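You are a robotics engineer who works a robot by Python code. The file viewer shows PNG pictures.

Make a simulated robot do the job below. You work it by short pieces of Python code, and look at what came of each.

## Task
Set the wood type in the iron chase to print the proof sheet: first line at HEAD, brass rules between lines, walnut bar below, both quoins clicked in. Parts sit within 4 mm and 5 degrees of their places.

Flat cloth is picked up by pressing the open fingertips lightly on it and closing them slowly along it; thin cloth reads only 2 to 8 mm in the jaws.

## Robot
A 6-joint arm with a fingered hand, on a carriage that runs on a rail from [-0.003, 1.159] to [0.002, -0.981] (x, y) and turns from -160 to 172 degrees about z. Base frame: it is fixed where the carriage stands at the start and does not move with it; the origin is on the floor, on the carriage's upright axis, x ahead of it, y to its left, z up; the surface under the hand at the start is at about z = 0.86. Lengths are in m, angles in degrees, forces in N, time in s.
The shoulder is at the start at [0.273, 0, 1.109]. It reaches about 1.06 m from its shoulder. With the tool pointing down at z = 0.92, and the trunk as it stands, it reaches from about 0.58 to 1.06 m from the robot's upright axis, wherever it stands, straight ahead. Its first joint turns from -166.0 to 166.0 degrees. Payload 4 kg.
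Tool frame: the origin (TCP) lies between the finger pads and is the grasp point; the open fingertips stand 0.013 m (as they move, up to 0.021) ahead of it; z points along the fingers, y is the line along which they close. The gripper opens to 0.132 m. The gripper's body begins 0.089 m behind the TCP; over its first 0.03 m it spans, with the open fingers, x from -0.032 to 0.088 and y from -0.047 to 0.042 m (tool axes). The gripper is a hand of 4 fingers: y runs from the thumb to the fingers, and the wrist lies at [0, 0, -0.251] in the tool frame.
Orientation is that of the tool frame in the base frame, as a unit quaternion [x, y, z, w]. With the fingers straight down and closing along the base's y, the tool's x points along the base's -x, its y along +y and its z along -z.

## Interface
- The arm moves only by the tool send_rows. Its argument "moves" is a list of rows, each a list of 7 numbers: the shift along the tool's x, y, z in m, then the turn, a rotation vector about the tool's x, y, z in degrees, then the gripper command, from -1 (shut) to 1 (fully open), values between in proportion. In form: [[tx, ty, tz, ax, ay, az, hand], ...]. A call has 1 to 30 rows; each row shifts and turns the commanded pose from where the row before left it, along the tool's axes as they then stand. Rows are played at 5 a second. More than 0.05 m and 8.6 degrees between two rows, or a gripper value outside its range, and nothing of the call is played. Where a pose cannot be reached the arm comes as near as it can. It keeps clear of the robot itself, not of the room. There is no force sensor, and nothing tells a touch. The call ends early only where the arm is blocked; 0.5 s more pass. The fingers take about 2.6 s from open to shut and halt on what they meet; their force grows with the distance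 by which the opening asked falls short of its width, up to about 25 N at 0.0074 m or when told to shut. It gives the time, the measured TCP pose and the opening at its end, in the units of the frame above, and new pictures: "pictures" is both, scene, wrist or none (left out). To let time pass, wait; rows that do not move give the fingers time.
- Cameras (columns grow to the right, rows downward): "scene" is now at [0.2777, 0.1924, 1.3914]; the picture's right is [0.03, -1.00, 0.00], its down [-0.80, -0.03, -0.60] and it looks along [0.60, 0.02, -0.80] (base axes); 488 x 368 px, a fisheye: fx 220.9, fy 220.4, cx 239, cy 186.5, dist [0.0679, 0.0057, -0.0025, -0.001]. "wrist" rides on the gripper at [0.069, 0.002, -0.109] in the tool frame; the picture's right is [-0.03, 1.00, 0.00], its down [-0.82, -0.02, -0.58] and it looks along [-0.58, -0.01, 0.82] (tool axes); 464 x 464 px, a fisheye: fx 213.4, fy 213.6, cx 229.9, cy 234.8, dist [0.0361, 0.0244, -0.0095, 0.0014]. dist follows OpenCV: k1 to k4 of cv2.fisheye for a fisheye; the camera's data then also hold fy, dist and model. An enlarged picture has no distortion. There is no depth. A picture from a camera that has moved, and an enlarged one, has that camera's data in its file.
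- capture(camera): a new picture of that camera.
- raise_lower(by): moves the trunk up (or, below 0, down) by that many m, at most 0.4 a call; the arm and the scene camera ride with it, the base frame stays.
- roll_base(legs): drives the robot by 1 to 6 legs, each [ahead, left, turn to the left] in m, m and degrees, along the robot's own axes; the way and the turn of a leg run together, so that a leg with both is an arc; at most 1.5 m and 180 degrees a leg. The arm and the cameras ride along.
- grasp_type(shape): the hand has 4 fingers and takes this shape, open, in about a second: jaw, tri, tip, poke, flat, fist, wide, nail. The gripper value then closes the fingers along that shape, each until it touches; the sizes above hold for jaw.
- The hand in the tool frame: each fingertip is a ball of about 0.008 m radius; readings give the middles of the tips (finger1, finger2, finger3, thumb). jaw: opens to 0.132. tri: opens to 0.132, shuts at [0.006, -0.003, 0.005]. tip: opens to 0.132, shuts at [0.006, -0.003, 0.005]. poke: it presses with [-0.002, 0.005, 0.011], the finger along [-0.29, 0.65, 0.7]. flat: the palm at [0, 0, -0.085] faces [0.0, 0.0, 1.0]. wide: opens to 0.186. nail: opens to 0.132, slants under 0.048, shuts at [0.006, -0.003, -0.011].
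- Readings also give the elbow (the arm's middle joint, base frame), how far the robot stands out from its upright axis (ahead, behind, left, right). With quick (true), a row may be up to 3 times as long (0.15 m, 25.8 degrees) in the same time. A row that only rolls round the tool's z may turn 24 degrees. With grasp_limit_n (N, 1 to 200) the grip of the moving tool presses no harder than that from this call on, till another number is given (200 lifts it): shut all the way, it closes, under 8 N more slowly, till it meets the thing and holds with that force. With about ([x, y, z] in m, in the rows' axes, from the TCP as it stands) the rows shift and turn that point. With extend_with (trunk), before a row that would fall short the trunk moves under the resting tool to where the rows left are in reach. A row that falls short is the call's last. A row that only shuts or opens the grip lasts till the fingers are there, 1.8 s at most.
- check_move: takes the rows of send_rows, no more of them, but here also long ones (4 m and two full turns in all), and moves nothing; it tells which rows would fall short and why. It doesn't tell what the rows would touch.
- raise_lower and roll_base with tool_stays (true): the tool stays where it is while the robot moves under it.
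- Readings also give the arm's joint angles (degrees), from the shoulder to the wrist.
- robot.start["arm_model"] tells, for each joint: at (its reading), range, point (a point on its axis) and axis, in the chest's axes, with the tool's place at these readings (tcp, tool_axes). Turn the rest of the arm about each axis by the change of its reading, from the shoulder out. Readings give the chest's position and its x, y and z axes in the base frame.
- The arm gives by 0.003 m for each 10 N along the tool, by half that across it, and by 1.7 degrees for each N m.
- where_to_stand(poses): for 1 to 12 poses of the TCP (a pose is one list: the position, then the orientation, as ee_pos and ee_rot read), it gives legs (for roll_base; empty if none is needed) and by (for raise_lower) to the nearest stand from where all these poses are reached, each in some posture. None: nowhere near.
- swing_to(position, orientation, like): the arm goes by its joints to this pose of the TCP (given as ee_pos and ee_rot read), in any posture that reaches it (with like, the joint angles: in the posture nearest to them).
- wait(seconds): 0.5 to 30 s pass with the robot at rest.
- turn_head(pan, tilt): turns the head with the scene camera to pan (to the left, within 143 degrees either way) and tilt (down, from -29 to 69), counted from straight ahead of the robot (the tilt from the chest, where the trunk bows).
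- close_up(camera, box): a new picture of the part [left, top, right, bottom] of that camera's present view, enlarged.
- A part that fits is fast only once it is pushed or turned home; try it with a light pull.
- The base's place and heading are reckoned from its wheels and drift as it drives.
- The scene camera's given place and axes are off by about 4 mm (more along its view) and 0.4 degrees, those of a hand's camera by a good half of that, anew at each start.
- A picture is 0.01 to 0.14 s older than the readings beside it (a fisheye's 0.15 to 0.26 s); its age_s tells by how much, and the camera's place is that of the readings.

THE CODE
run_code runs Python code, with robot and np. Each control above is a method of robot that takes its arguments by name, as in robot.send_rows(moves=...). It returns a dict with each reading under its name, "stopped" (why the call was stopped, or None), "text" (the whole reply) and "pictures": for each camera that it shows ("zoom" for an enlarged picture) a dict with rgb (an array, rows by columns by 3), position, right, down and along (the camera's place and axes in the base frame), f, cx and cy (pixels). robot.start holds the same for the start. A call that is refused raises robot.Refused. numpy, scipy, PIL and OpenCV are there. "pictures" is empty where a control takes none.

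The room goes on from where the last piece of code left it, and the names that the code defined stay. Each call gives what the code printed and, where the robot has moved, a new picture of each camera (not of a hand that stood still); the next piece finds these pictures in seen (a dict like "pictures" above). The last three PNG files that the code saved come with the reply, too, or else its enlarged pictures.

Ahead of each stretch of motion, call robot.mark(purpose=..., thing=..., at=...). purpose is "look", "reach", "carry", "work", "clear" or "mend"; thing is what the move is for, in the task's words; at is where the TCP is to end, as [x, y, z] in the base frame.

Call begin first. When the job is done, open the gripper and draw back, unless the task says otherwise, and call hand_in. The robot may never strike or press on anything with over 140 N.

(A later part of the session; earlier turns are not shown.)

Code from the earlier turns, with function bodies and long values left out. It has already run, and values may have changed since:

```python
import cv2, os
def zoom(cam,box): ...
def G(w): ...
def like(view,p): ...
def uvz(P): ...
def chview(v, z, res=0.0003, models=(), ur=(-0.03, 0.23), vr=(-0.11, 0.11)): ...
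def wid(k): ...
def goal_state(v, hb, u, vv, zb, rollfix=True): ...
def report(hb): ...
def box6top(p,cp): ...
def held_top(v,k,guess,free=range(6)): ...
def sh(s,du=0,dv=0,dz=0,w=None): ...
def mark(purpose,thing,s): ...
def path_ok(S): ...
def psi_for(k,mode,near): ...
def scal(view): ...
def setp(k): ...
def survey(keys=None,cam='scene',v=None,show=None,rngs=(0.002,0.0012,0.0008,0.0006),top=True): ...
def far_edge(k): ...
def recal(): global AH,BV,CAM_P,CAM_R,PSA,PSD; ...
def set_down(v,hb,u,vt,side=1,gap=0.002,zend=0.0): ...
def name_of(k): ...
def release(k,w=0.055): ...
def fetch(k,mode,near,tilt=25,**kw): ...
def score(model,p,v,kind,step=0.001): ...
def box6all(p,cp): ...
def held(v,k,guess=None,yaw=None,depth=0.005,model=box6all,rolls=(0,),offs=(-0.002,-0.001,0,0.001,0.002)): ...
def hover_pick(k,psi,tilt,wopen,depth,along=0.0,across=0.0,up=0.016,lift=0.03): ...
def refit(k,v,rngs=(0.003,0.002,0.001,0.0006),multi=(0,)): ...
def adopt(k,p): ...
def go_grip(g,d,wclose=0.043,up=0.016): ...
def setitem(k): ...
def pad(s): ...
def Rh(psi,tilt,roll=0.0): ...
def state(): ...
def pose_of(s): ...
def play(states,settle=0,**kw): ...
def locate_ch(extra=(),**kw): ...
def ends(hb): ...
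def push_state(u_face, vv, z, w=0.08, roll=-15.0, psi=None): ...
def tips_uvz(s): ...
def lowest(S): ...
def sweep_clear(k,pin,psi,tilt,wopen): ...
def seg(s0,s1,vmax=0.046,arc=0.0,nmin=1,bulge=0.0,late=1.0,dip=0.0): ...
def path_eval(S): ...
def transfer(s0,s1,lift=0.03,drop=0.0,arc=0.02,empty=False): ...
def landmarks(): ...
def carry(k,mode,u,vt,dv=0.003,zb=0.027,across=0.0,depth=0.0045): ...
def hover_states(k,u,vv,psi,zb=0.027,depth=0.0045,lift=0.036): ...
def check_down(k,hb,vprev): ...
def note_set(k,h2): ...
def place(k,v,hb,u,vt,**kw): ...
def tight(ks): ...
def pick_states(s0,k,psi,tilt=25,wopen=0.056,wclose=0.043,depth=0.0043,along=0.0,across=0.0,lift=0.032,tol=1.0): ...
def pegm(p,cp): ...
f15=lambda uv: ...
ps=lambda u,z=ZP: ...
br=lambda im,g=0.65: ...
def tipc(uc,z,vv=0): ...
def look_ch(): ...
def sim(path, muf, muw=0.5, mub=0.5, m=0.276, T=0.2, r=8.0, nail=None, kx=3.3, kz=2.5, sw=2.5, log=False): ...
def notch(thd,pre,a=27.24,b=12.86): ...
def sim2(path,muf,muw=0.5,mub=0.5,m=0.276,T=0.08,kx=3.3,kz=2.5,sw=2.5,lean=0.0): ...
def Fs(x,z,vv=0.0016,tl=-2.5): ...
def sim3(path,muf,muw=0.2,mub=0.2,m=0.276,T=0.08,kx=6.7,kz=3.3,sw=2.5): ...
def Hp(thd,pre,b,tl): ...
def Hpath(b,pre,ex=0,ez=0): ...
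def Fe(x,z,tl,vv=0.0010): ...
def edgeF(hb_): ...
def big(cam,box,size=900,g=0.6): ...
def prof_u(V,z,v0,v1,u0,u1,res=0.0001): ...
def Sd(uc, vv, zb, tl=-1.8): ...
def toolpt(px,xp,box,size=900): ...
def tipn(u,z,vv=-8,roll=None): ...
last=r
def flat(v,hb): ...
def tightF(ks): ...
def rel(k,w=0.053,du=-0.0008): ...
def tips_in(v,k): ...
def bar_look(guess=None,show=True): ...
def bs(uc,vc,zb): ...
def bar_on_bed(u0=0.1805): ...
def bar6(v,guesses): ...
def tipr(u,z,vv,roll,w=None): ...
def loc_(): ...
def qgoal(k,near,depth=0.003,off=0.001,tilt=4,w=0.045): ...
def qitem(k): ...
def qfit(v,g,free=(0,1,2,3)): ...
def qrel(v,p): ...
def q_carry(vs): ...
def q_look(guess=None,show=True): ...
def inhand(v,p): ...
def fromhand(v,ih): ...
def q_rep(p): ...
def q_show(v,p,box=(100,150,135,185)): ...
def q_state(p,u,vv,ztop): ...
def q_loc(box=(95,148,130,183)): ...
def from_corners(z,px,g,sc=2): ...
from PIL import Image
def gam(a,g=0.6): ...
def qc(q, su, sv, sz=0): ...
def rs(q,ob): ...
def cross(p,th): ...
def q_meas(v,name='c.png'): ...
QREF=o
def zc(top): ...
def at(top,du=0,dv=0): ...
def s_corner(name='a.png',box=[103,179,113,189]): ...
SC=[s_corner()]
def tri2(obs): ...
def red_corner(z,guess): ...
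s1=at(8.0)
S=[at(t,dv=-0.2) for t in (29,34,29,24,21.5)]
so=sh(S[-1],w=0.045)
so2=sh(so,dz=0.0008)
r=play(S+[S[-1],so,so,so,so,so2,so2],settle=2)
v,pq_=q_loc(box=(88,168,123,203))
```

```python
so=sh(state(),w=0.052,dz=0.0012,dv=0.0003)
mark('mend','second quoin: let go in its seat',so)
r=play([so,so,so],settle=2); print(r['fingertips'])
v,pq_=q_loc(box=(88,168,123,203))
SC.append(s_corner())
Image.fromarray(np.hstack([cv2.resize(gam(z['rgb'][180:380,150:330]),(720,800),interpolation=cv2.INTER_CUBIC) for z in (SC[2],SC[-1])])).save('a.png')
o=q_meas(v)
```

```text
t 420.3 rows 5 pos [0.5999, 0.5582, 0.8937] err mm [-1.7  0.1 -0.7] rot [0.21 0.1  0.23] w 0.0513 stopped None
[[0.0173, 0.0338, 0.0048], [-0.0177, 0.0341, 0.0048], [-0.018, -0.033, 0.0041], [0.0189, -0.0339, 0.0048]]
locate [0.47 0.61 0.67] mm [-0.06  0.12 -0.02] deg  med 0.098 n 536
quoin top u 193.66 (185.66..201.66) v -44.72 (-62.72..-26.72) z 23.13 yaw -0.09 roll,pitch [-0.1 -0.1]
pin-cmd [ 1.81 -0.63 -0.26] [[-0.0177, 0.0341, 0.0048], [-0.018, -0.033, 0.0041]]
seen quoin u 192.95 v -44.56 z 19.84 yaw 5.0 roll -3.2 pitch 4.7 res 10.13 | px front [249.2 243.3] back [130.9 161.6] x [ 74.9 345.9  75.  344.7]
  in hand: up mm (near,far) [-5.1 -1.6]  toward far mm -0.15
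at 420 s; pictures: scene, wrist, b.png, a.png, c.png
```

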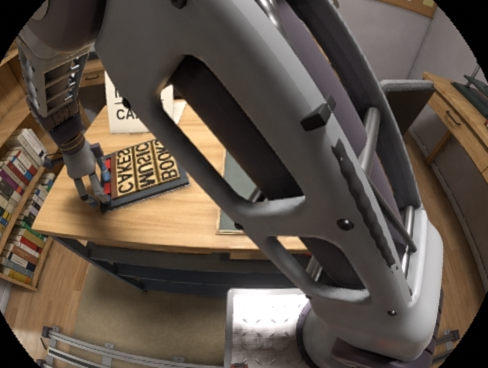

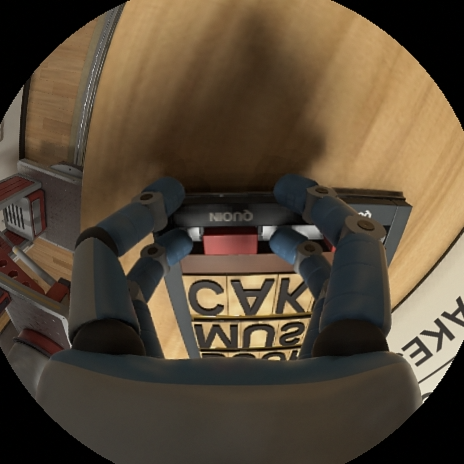

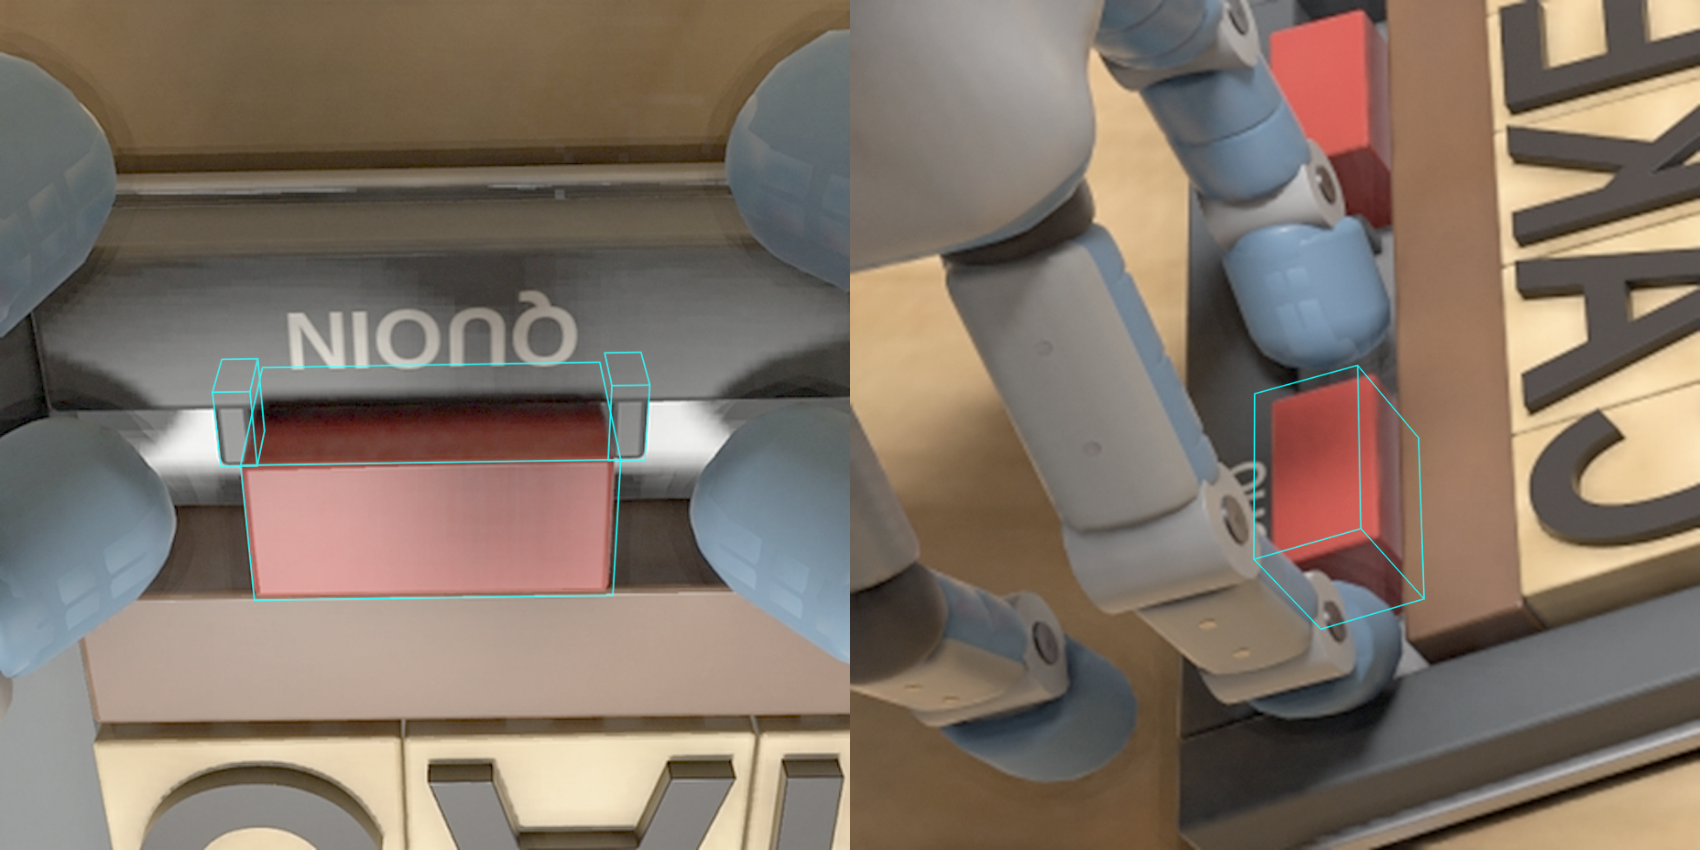

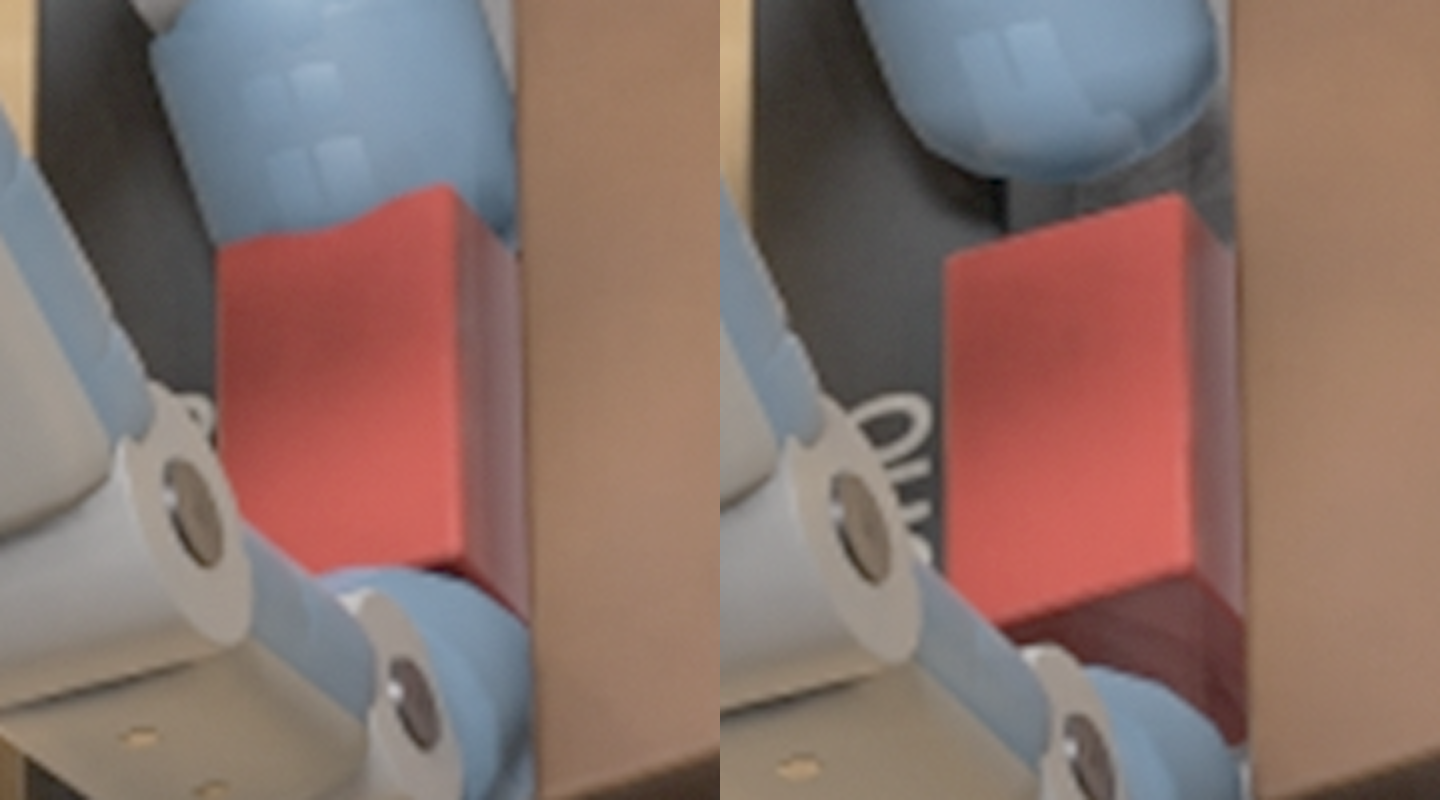

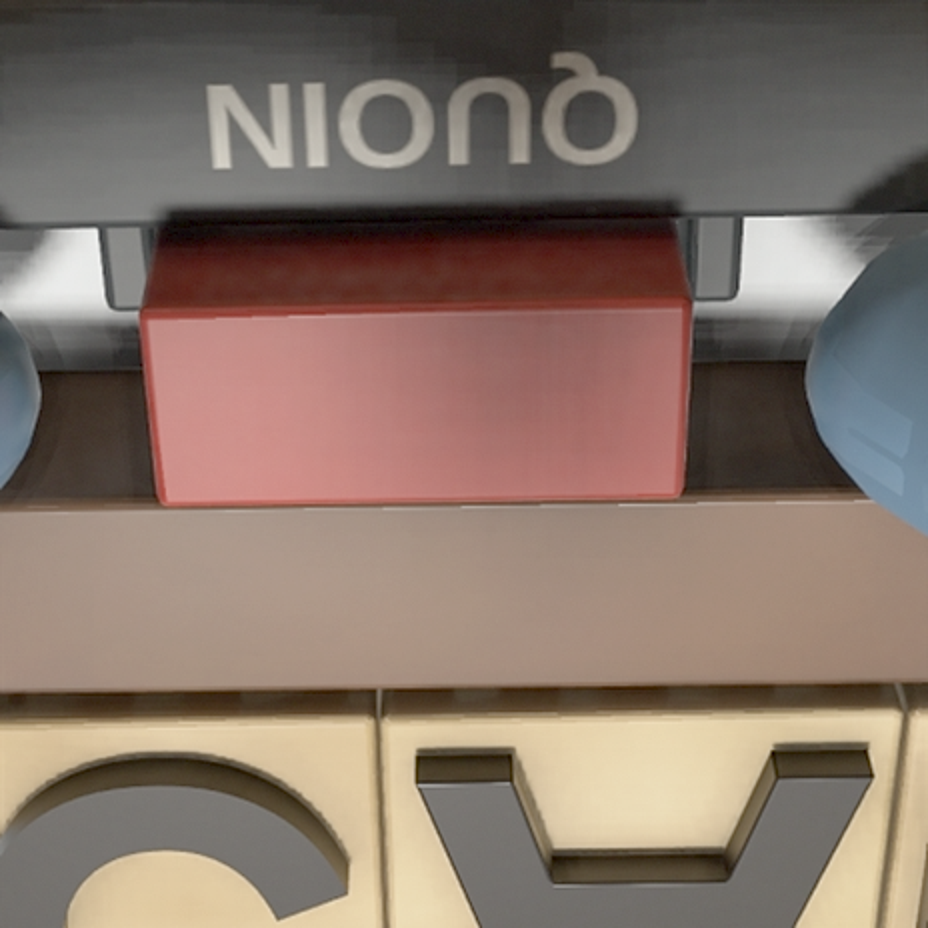

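```python
zs0=scal([zoom('scene',[98,172,122,196])])[0]; zq0=like(v,zoom('wrist',[195,210,275,290]))
g=at(22.0,du=-0.6,dv=0.0)
c=sh(g,w=0.025)
mark('mend','second quoin: grip higher up',g)
r=play([sh(at(23.3,du=-0.6),w=0.044),sh(g,w=0.038),c,c,c],settle=2); print(r['fingertips'])
v,pq_=q_loc(box=(88,168,123,203))
SC.append(s_corner())
Image.fromarray(np.hstack([cv2.resize(gam(z['rgb'][180:380,150:330]),(720,800),interpolation=cv2.INTER_CUBIC) for z in (SC[-2],SC[-1])])).save('a.png')
o=q_meas(v)
```

```text
t 423.0 rows 7 pos [0.6005, 0.5561, 0.8929] err mm [-1.4 -1.4  0. ] rot [ 0.08 -0.09  0.06] w 0.025 stopped None
[[0.0184, 0.0204, 0.0052], [-0.0181, 0.0239, 0.0071], [-0.018, -0.0238, 0.0051], [0.0191, -0.019, 0.0046]]
locate [-0.45  0.14  0.93] mm [-0.04  0.06 -0.04] deg  med 0.096 n 510
quoin top u 192.29 (184.29..200.29) v -44.01 (-62.01..-26.01) z 22.16 yaw -0.10 roll,pitch [-0.1 -0.1]
pin-cmd [1.04 0.07 0.26] [[-0.0181, 0.0239, 0.0071], [-0.018, -0.0238, 0.0051]]
seen quoin u 193.14 v -44.11 z 21.67 yaw -0.5 roll -0.5 pitch 0.8 res 1.24 | px front [249.6 244.9] back [152.1 144.6] x [ 66.6 349.   74.3 346.9]
  in hand: up mm (near,far) [-2.77 -3.26]  toward far mm -0.26
at 423 s; pictures: scene, wrist, b.png, a.png, c.png
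```

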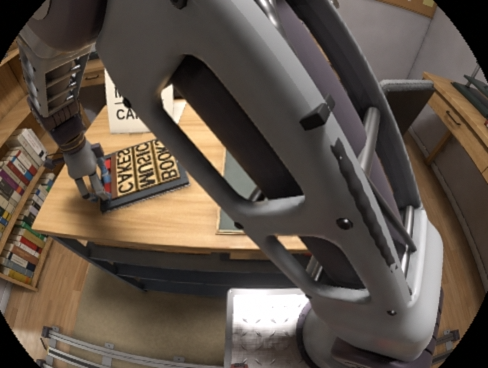

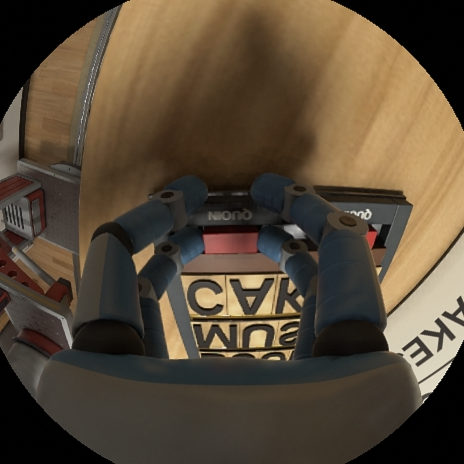

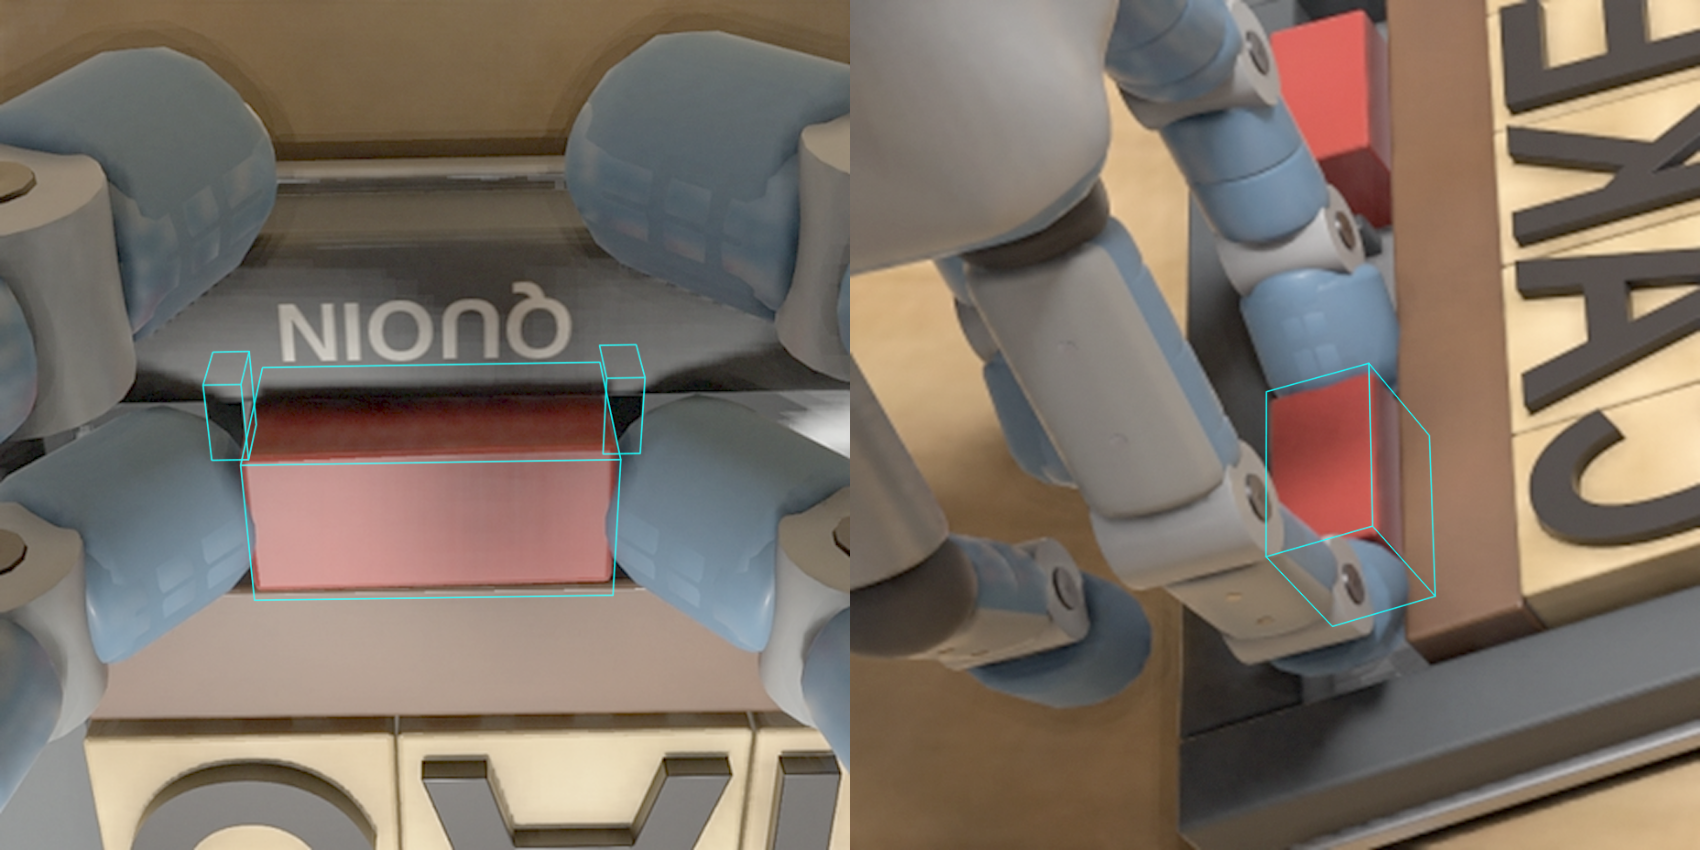

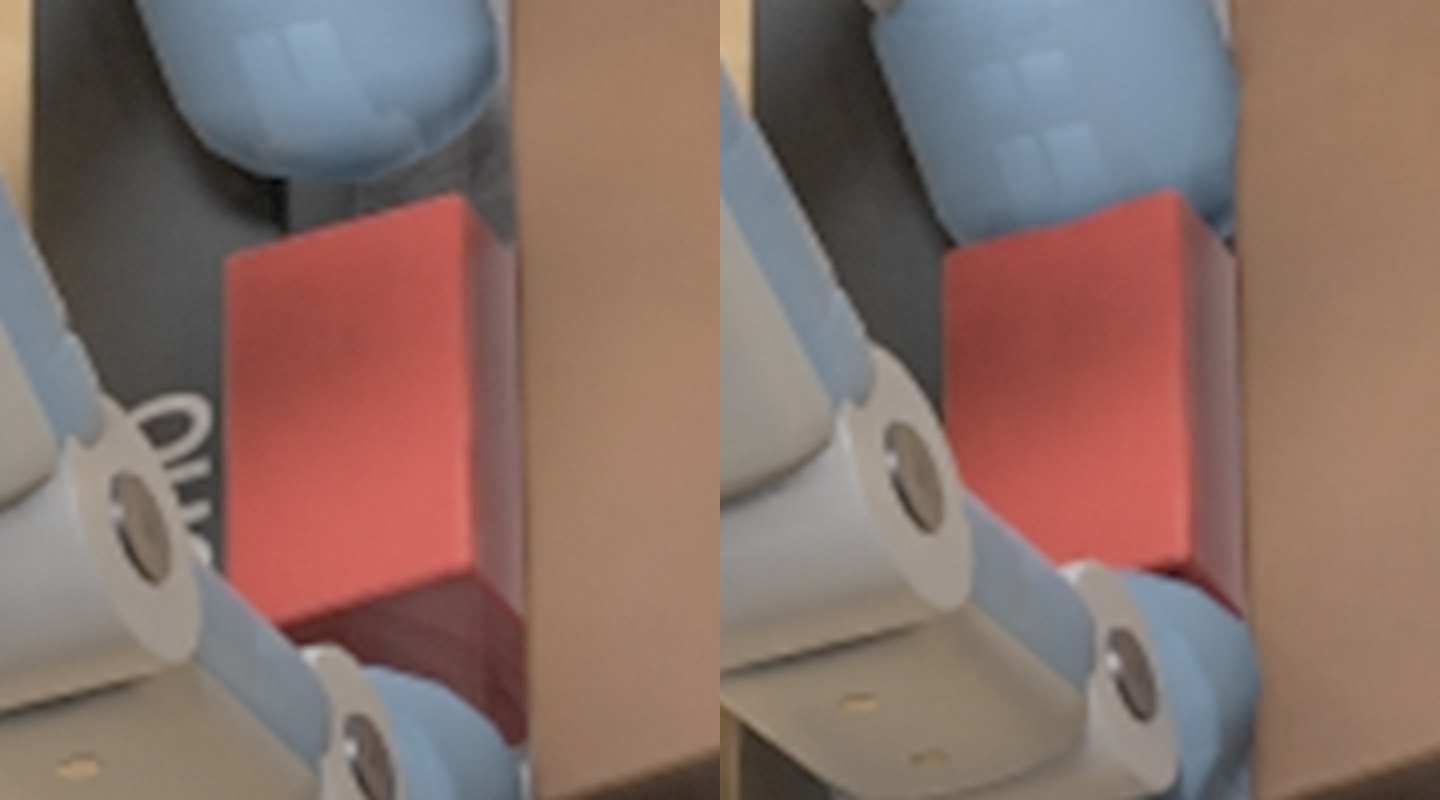

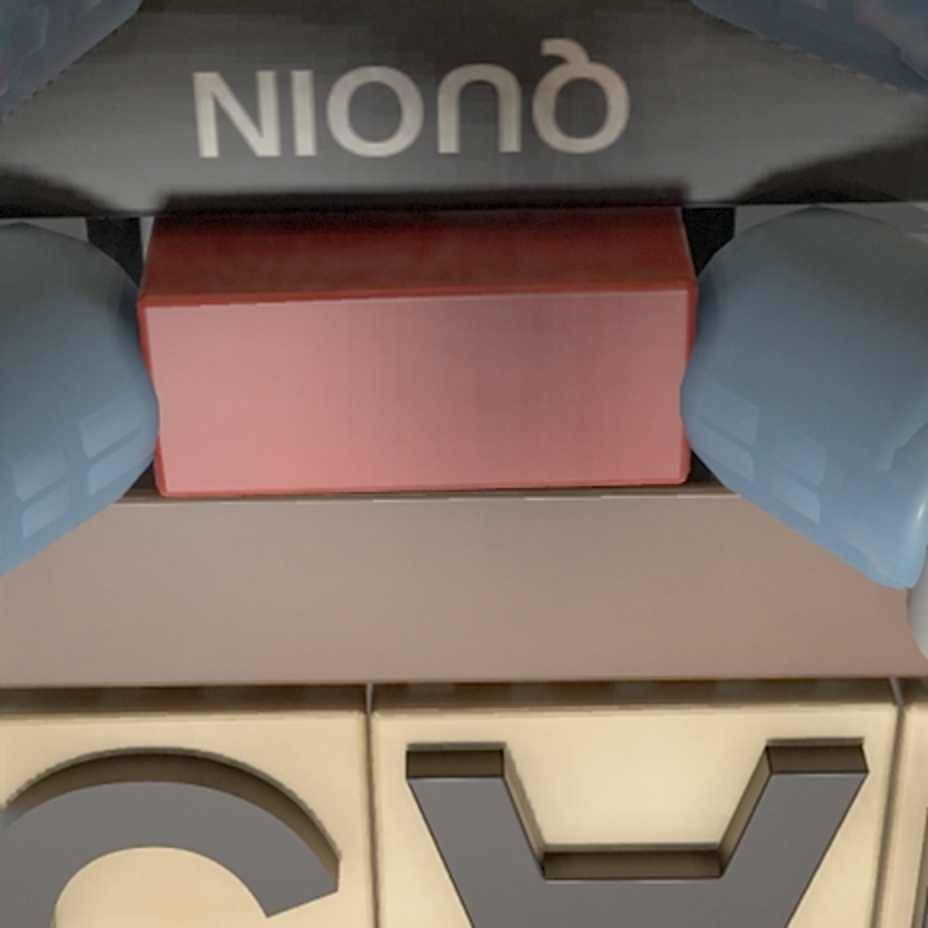

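```python
QREF0=QREF; QREF=o
S=[at(t,dv=-0.4) for t in (18.5,15,12)]
for s in S: s[5]=0.025
mark('work','second quoin: press home',at(22))
play(S,settle=3); print(last['fingertips'])
v,pq_=q_loc(box=(88,168,123,203))
SC.append(s_corner())
Image.fromarray(np.hstack([cv2.resize(gam(z['rgb'][180:380,150:330]),(720,800),interpolation=cv2.INTER_CUBIC) for z in (SC[-2],SC[-1])])).save('a.png')
o=q_meas(v)
```

```text
t 424.7 rows 6 pos [0.6009, 0.5576, 0.8897] err mm [-0.6  0.2  6.8] rot [-0.08 -0.12  0.13] w 0.0268 stopped None
[[0.0184, 0.0204, 0.0052], [-0.018, 0.0245, 0.0067], [-0.0178, -0.0246, 0.0048], [0.0191, -0.019, 0.0046]]
locate [ 0.58  0.35 -0.7 ] mm [-0.13  0.07  0.01] deg  med 0.096 n 471
quoin top u 192.20 (184.20..200.20) v -44.58 (-62.58..-26.58) z 18.61 yaw -0.06 roll,pitch [0.2 0.1]
pin-cmd [ 0.94 -0.09  6.71] [[-0.018, 0.0245, 0.0067], [-0.0178, -0.0246, 0.0048]]
seen quoin u 192.93 v -44.68 z 20.65 yaw -1.5 roll 1.7 pitch 2.6 res 1.12 | px front [262.2 258.6] back [162.3 155.3] x [ 64.3 350.5  73.9 350.6]
  in hand: up mm (near,far) [2.46 2.63]  toward far mm 0.07
at 425 s; pictures: scene, wrist, b.png, a.png, c.png
```

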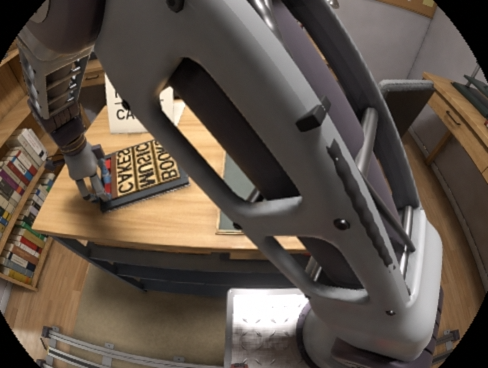

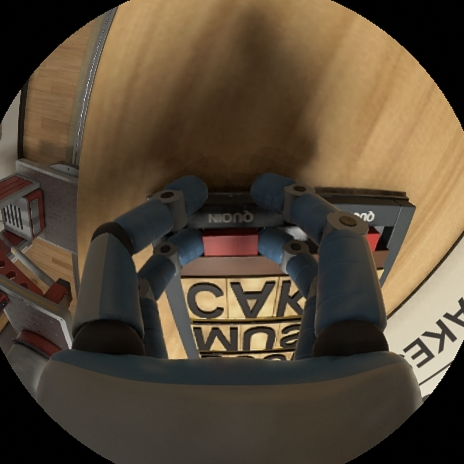

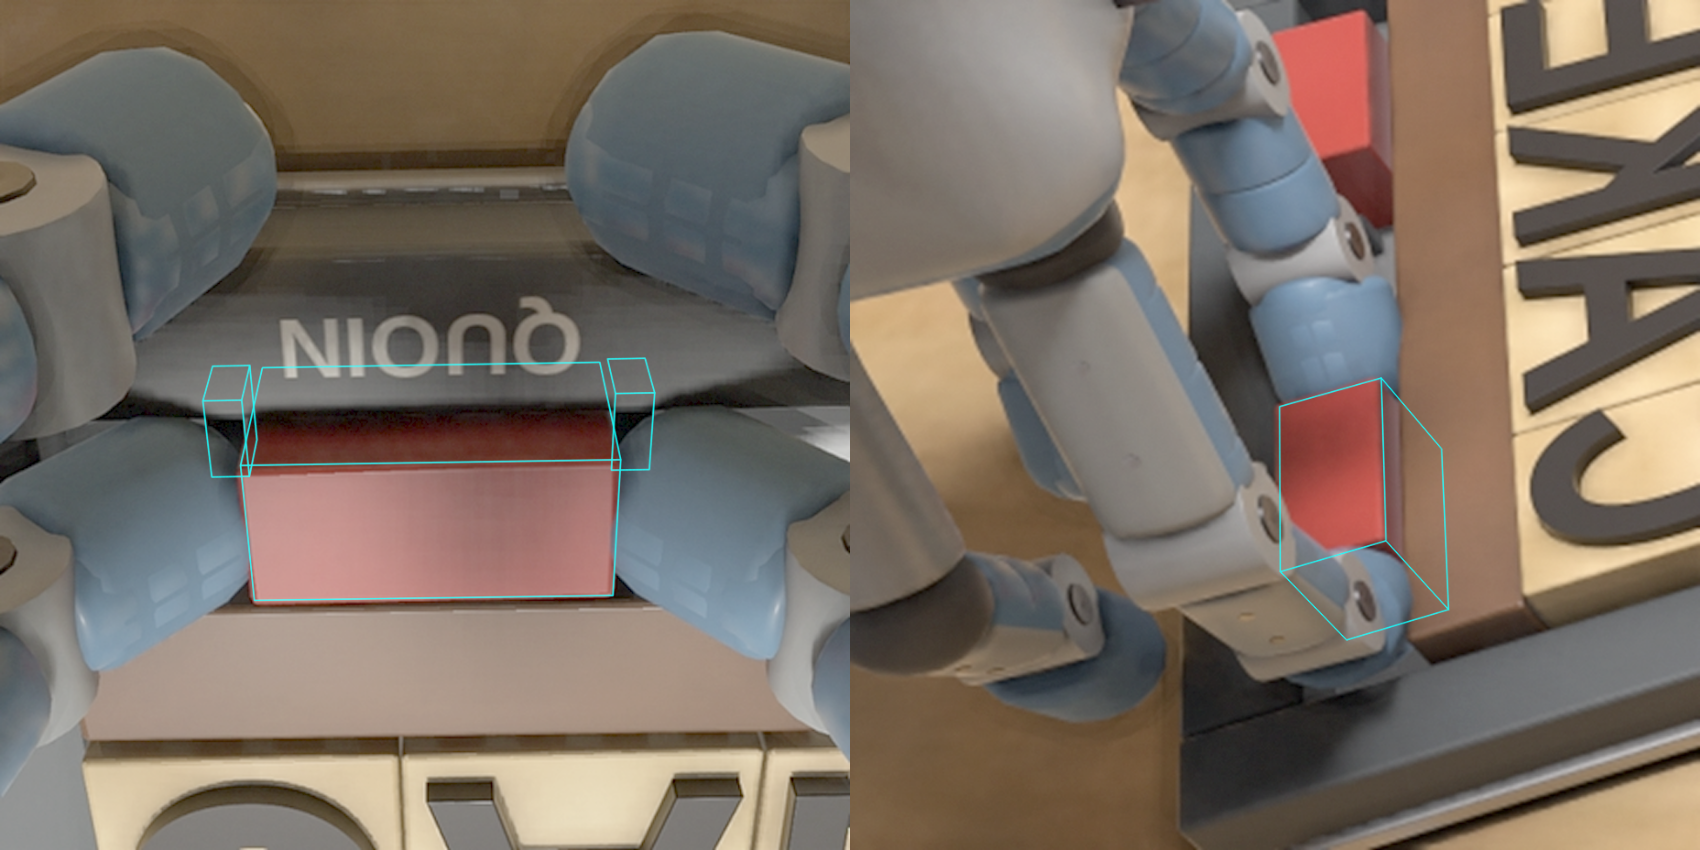

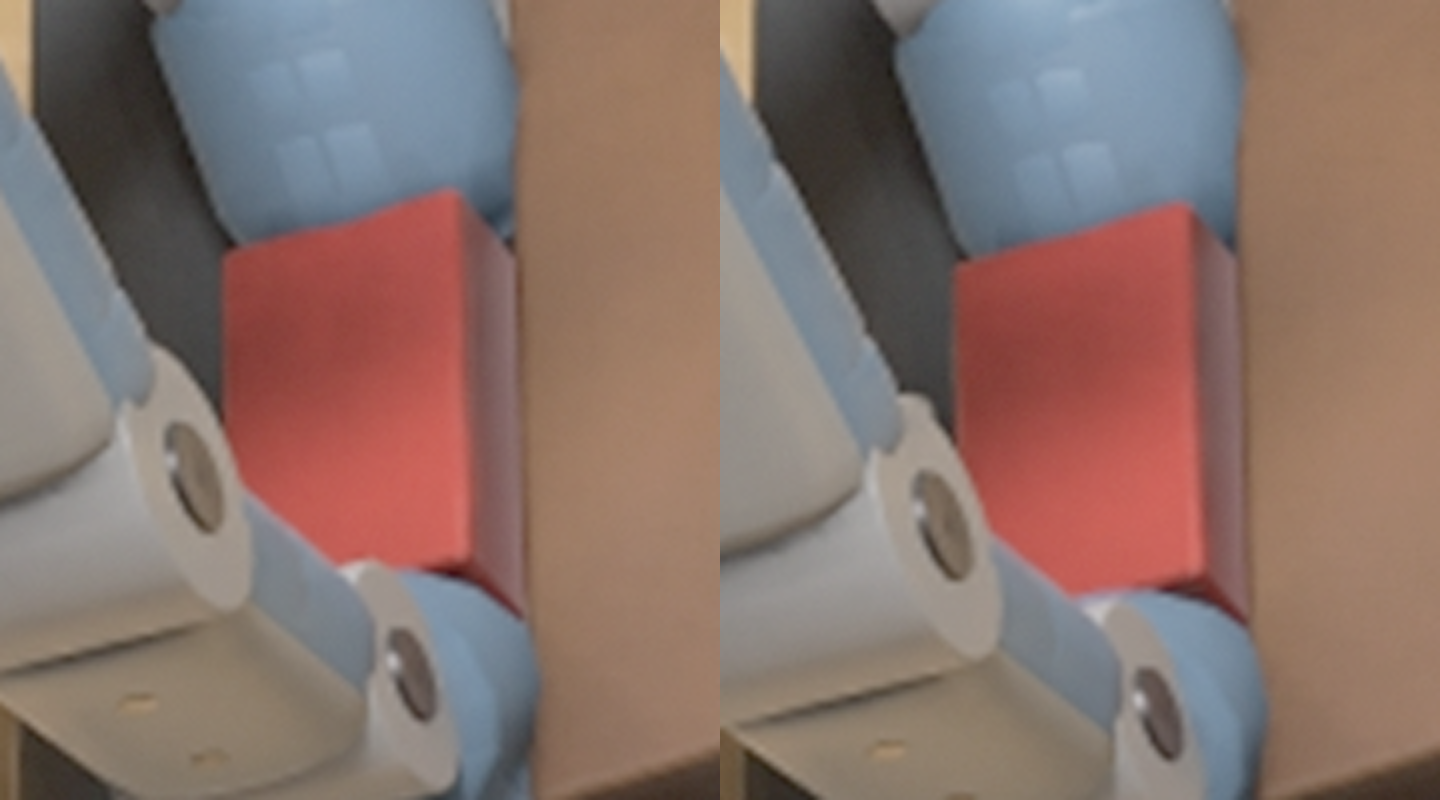

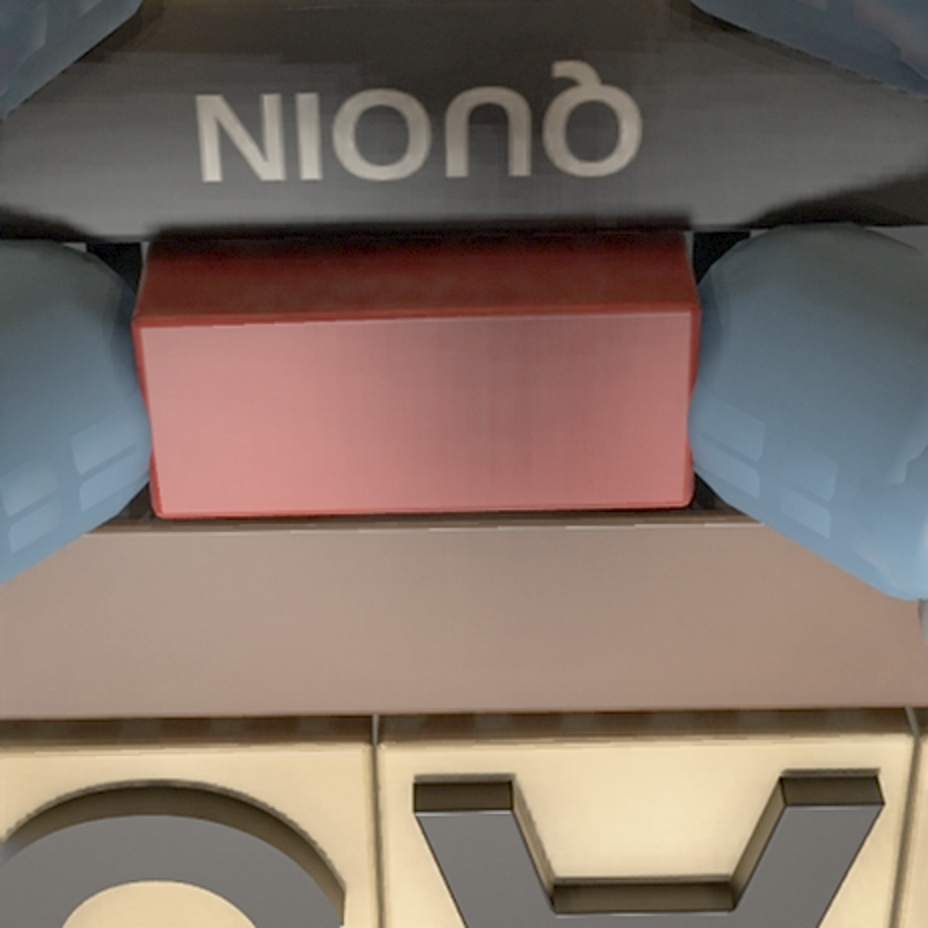

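```python
zs0=scal([zoom('scene',[98,172,122,196])])[0]; zq0=like(v,zoom('wrist',[195,210,275,290]))
ZP=(zs0,zq0)
S=[at(t) for t in (9,9,9,13,17,20.5,23.2)]
mark('work','second quoin: press home, light pull',S[-1])
play(S,settle=3); print(last['fingertips'])
v,pq_=q_loc(box=(88,168,123,203))
SC.append(s_corner())
Image.fromarray(np.hstack([cv2.resize(gam(z['rgb'][180:380,150:330]),(540,600),interpolation=cv2.INTER_CUBIC) for z in (SC[-4],SC[-2],SC[-1])])).save('a.png')
o=q_meas(v)
```

```text
t 427.2 rows 10 pos [0.6003, 0.557, 0.8902] err mm [-1.2 -0.4 -3.9] rot [0.17 0.26 0.07] w 0.025 stopped None
[[0.0184, 0.0204, 0.0052], [-0.0179, 0.0233, 0.0063], [-0.0181, -0.0234, 0.0061], [0.0191, -0.019, 0.0046]]
locate [ 1.02  1.47 -1.32] mm [-0.05 -0.04  0.1 ] deg  med 0.117 n 483
quoin top u 192.13 (184.13..200.13) v -45.03 (-63.03..-27.03) z 20.84 yaw -0.00 roll,pitch [-0.1 -0.1]
pin-cmd [ 0.87 -0.54 -2.26] [[-0.0179, 0.0233, 0.0063], [-0.0181, -0.0234, 0.0061]]
seen quoin u 192.59 v -44.86 z 20.34 yaw -0.9 roll 1.1 pitch 3.1 res 0.98 | px front [252.  250.4] back [152.5 146.5] x [ 68.9 351.6  78.1 348.8]
  in hand: up mm (near,far) [0.3  0.79]  toward far mm 0.34
at 427 s; pictures: scene, wrist, b.png, a.png, c.png
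```

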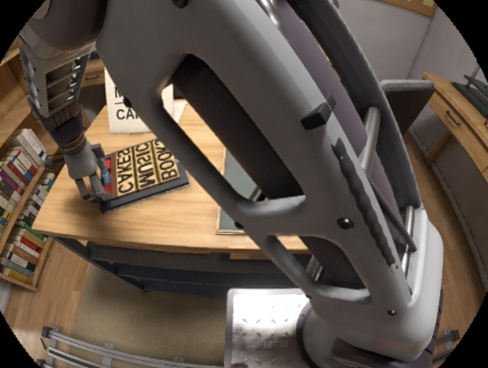

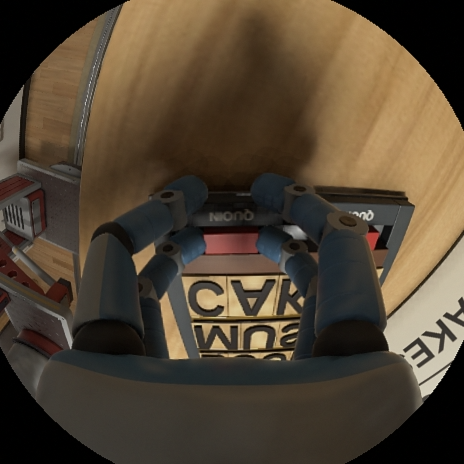

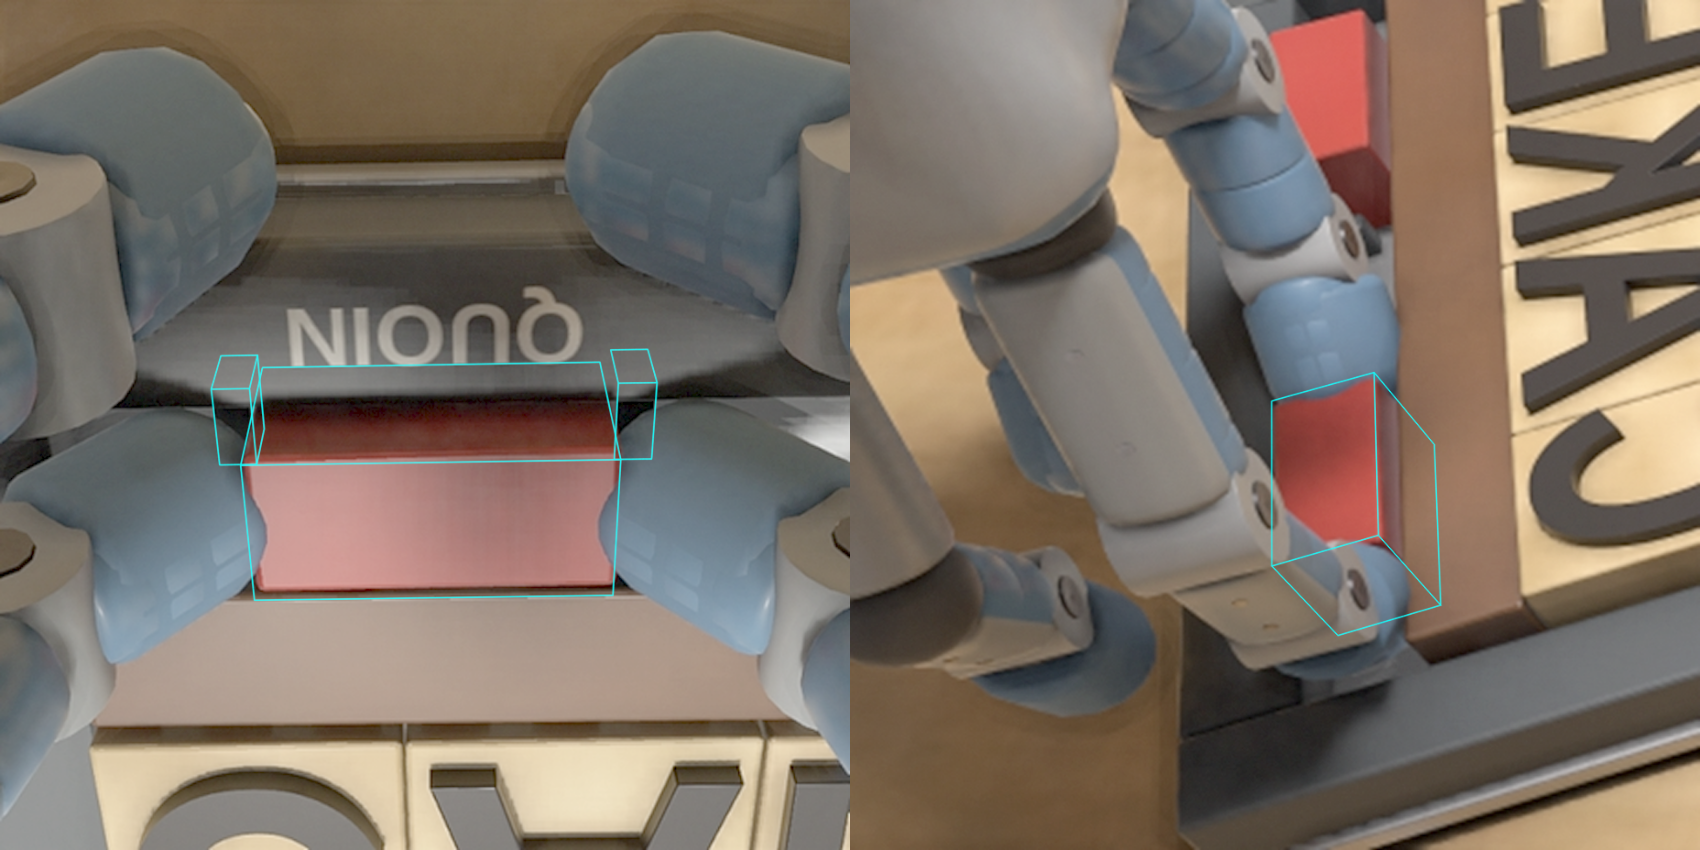

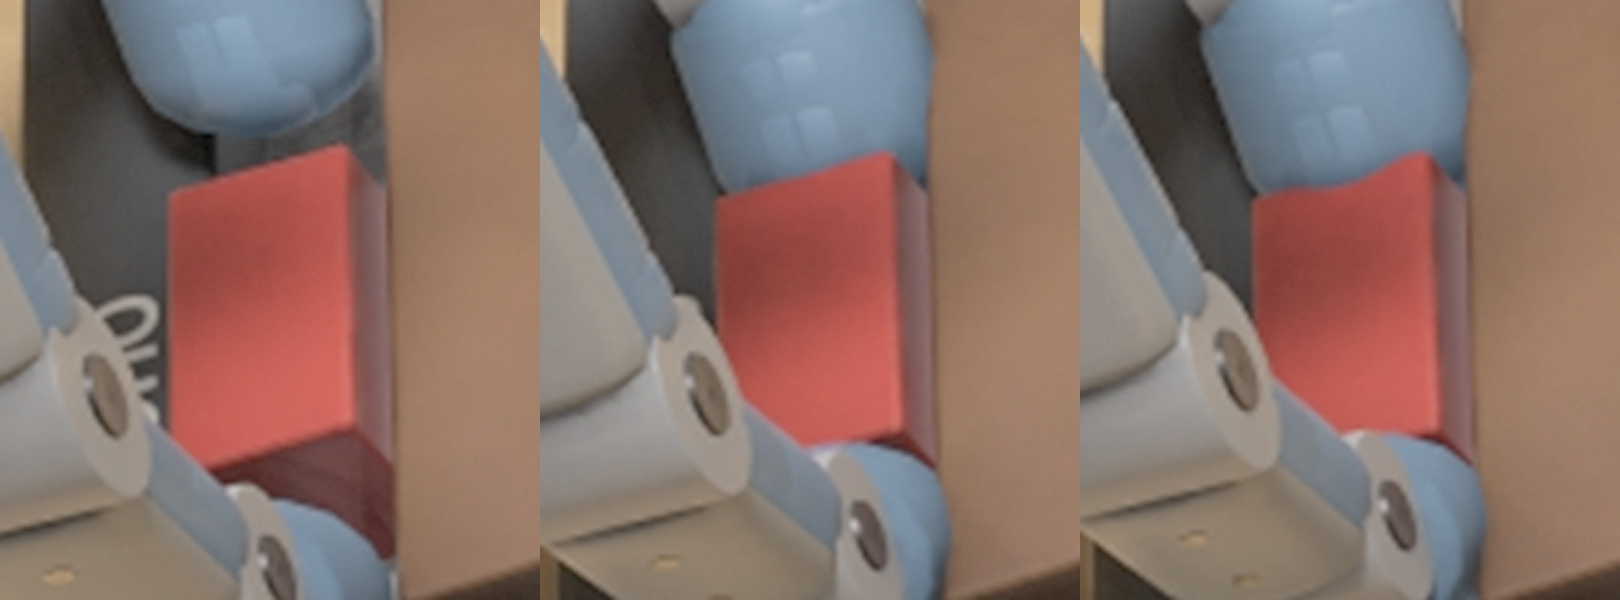

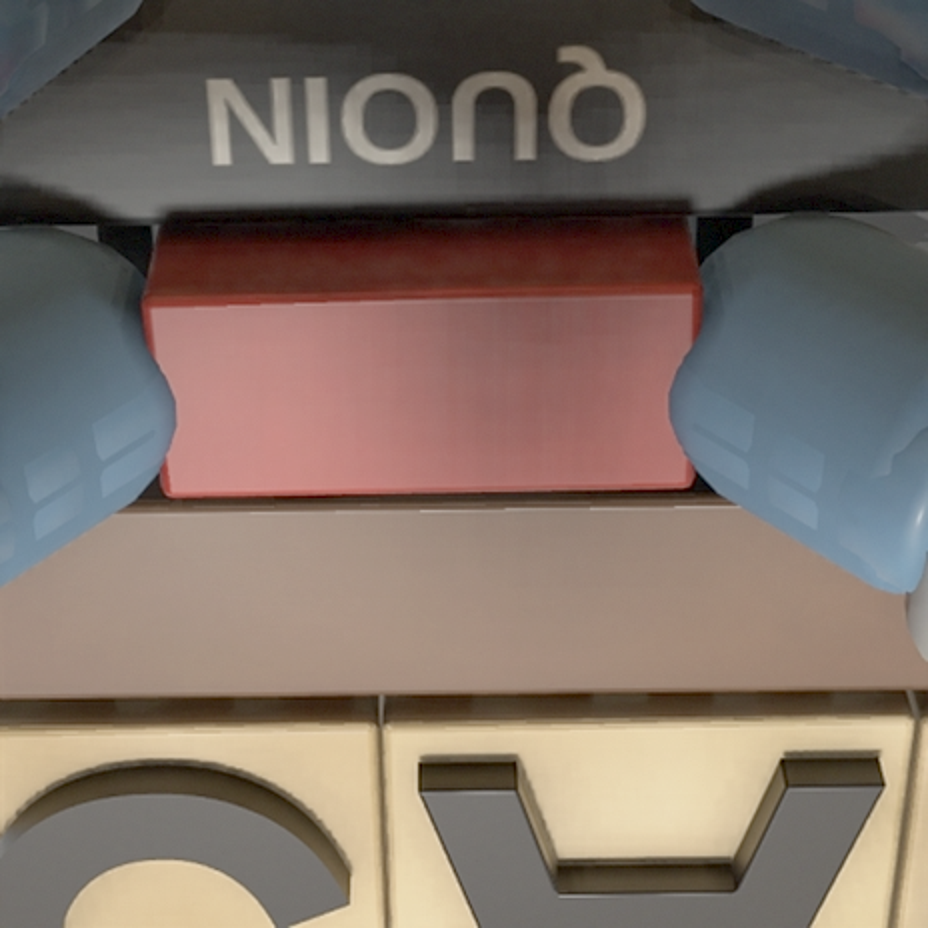

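```python
n=at(21.3,dv=0.2); so=sh(at(22.8,dv=0.2),w=0.053)
mark('clear','second quoin',sh(so,dz=0.018))
r=play([sh(n,w=0.034),sh(at(22,dv=0.2),w=0.045),so,so,so],settle=2); print(r['fingertips'])
v,pq_=q_loc(box=(88,168,123,203))
SC.append(s_corner())
Image.fromarray(np.hstack([cv2.resize(gam(z['rgb'][180:380,150:330]),(720,800),interpolation=cv2.INTER_CUBIC) for z in (SC[-5],SC[-1])])).save('a.png')
zs0=scal([zoom('scene',[98,172,122,196])])[0]; zq0=like(v,zoom('wrist',[195,210,275,290]))
Image.fromarray(gam(zs0['rgb'])).resize((1464,1464),Image.BICUBIC).save('b.png')
Image.fromarray(gam(zq0['rgb'])).resize((1392,1392),Image.BICUBIC).save('c.png')
```

```text
t 429.8 rows 7 pos [0.6006, 0.5559, 0.8929] err mm [-1.1 -1.5 -0.8] rot [0.2  0.1  0.07] w 0.0529 stopped None
[[0.0178, 0.0341, 0.0041], [-0.0179, 0.035, 0.005], [-0.0191, -0.0344, 0.0054], [0.0182, -0.0341, 0.0047]]
locate [ 0.74 -0.22 -0.08] mm [ 0.1  -0.17  0.21] deg  med 0.108 n 531
quoin top u 191.36 (183.36..199.36) v -45.32 (-63.32..-27.32) z 22.17 yaw 0.03 roll,pitch [-0.1  0.2]
pin-cmd [ 0.11 -1.03 -0.52] [[-0.0179, 0.035, 0.005], [-0.0191, -0.0344, 0.0054]]
at 430 s; pictures: scene, wrist, a.png, b.png, c.png
```

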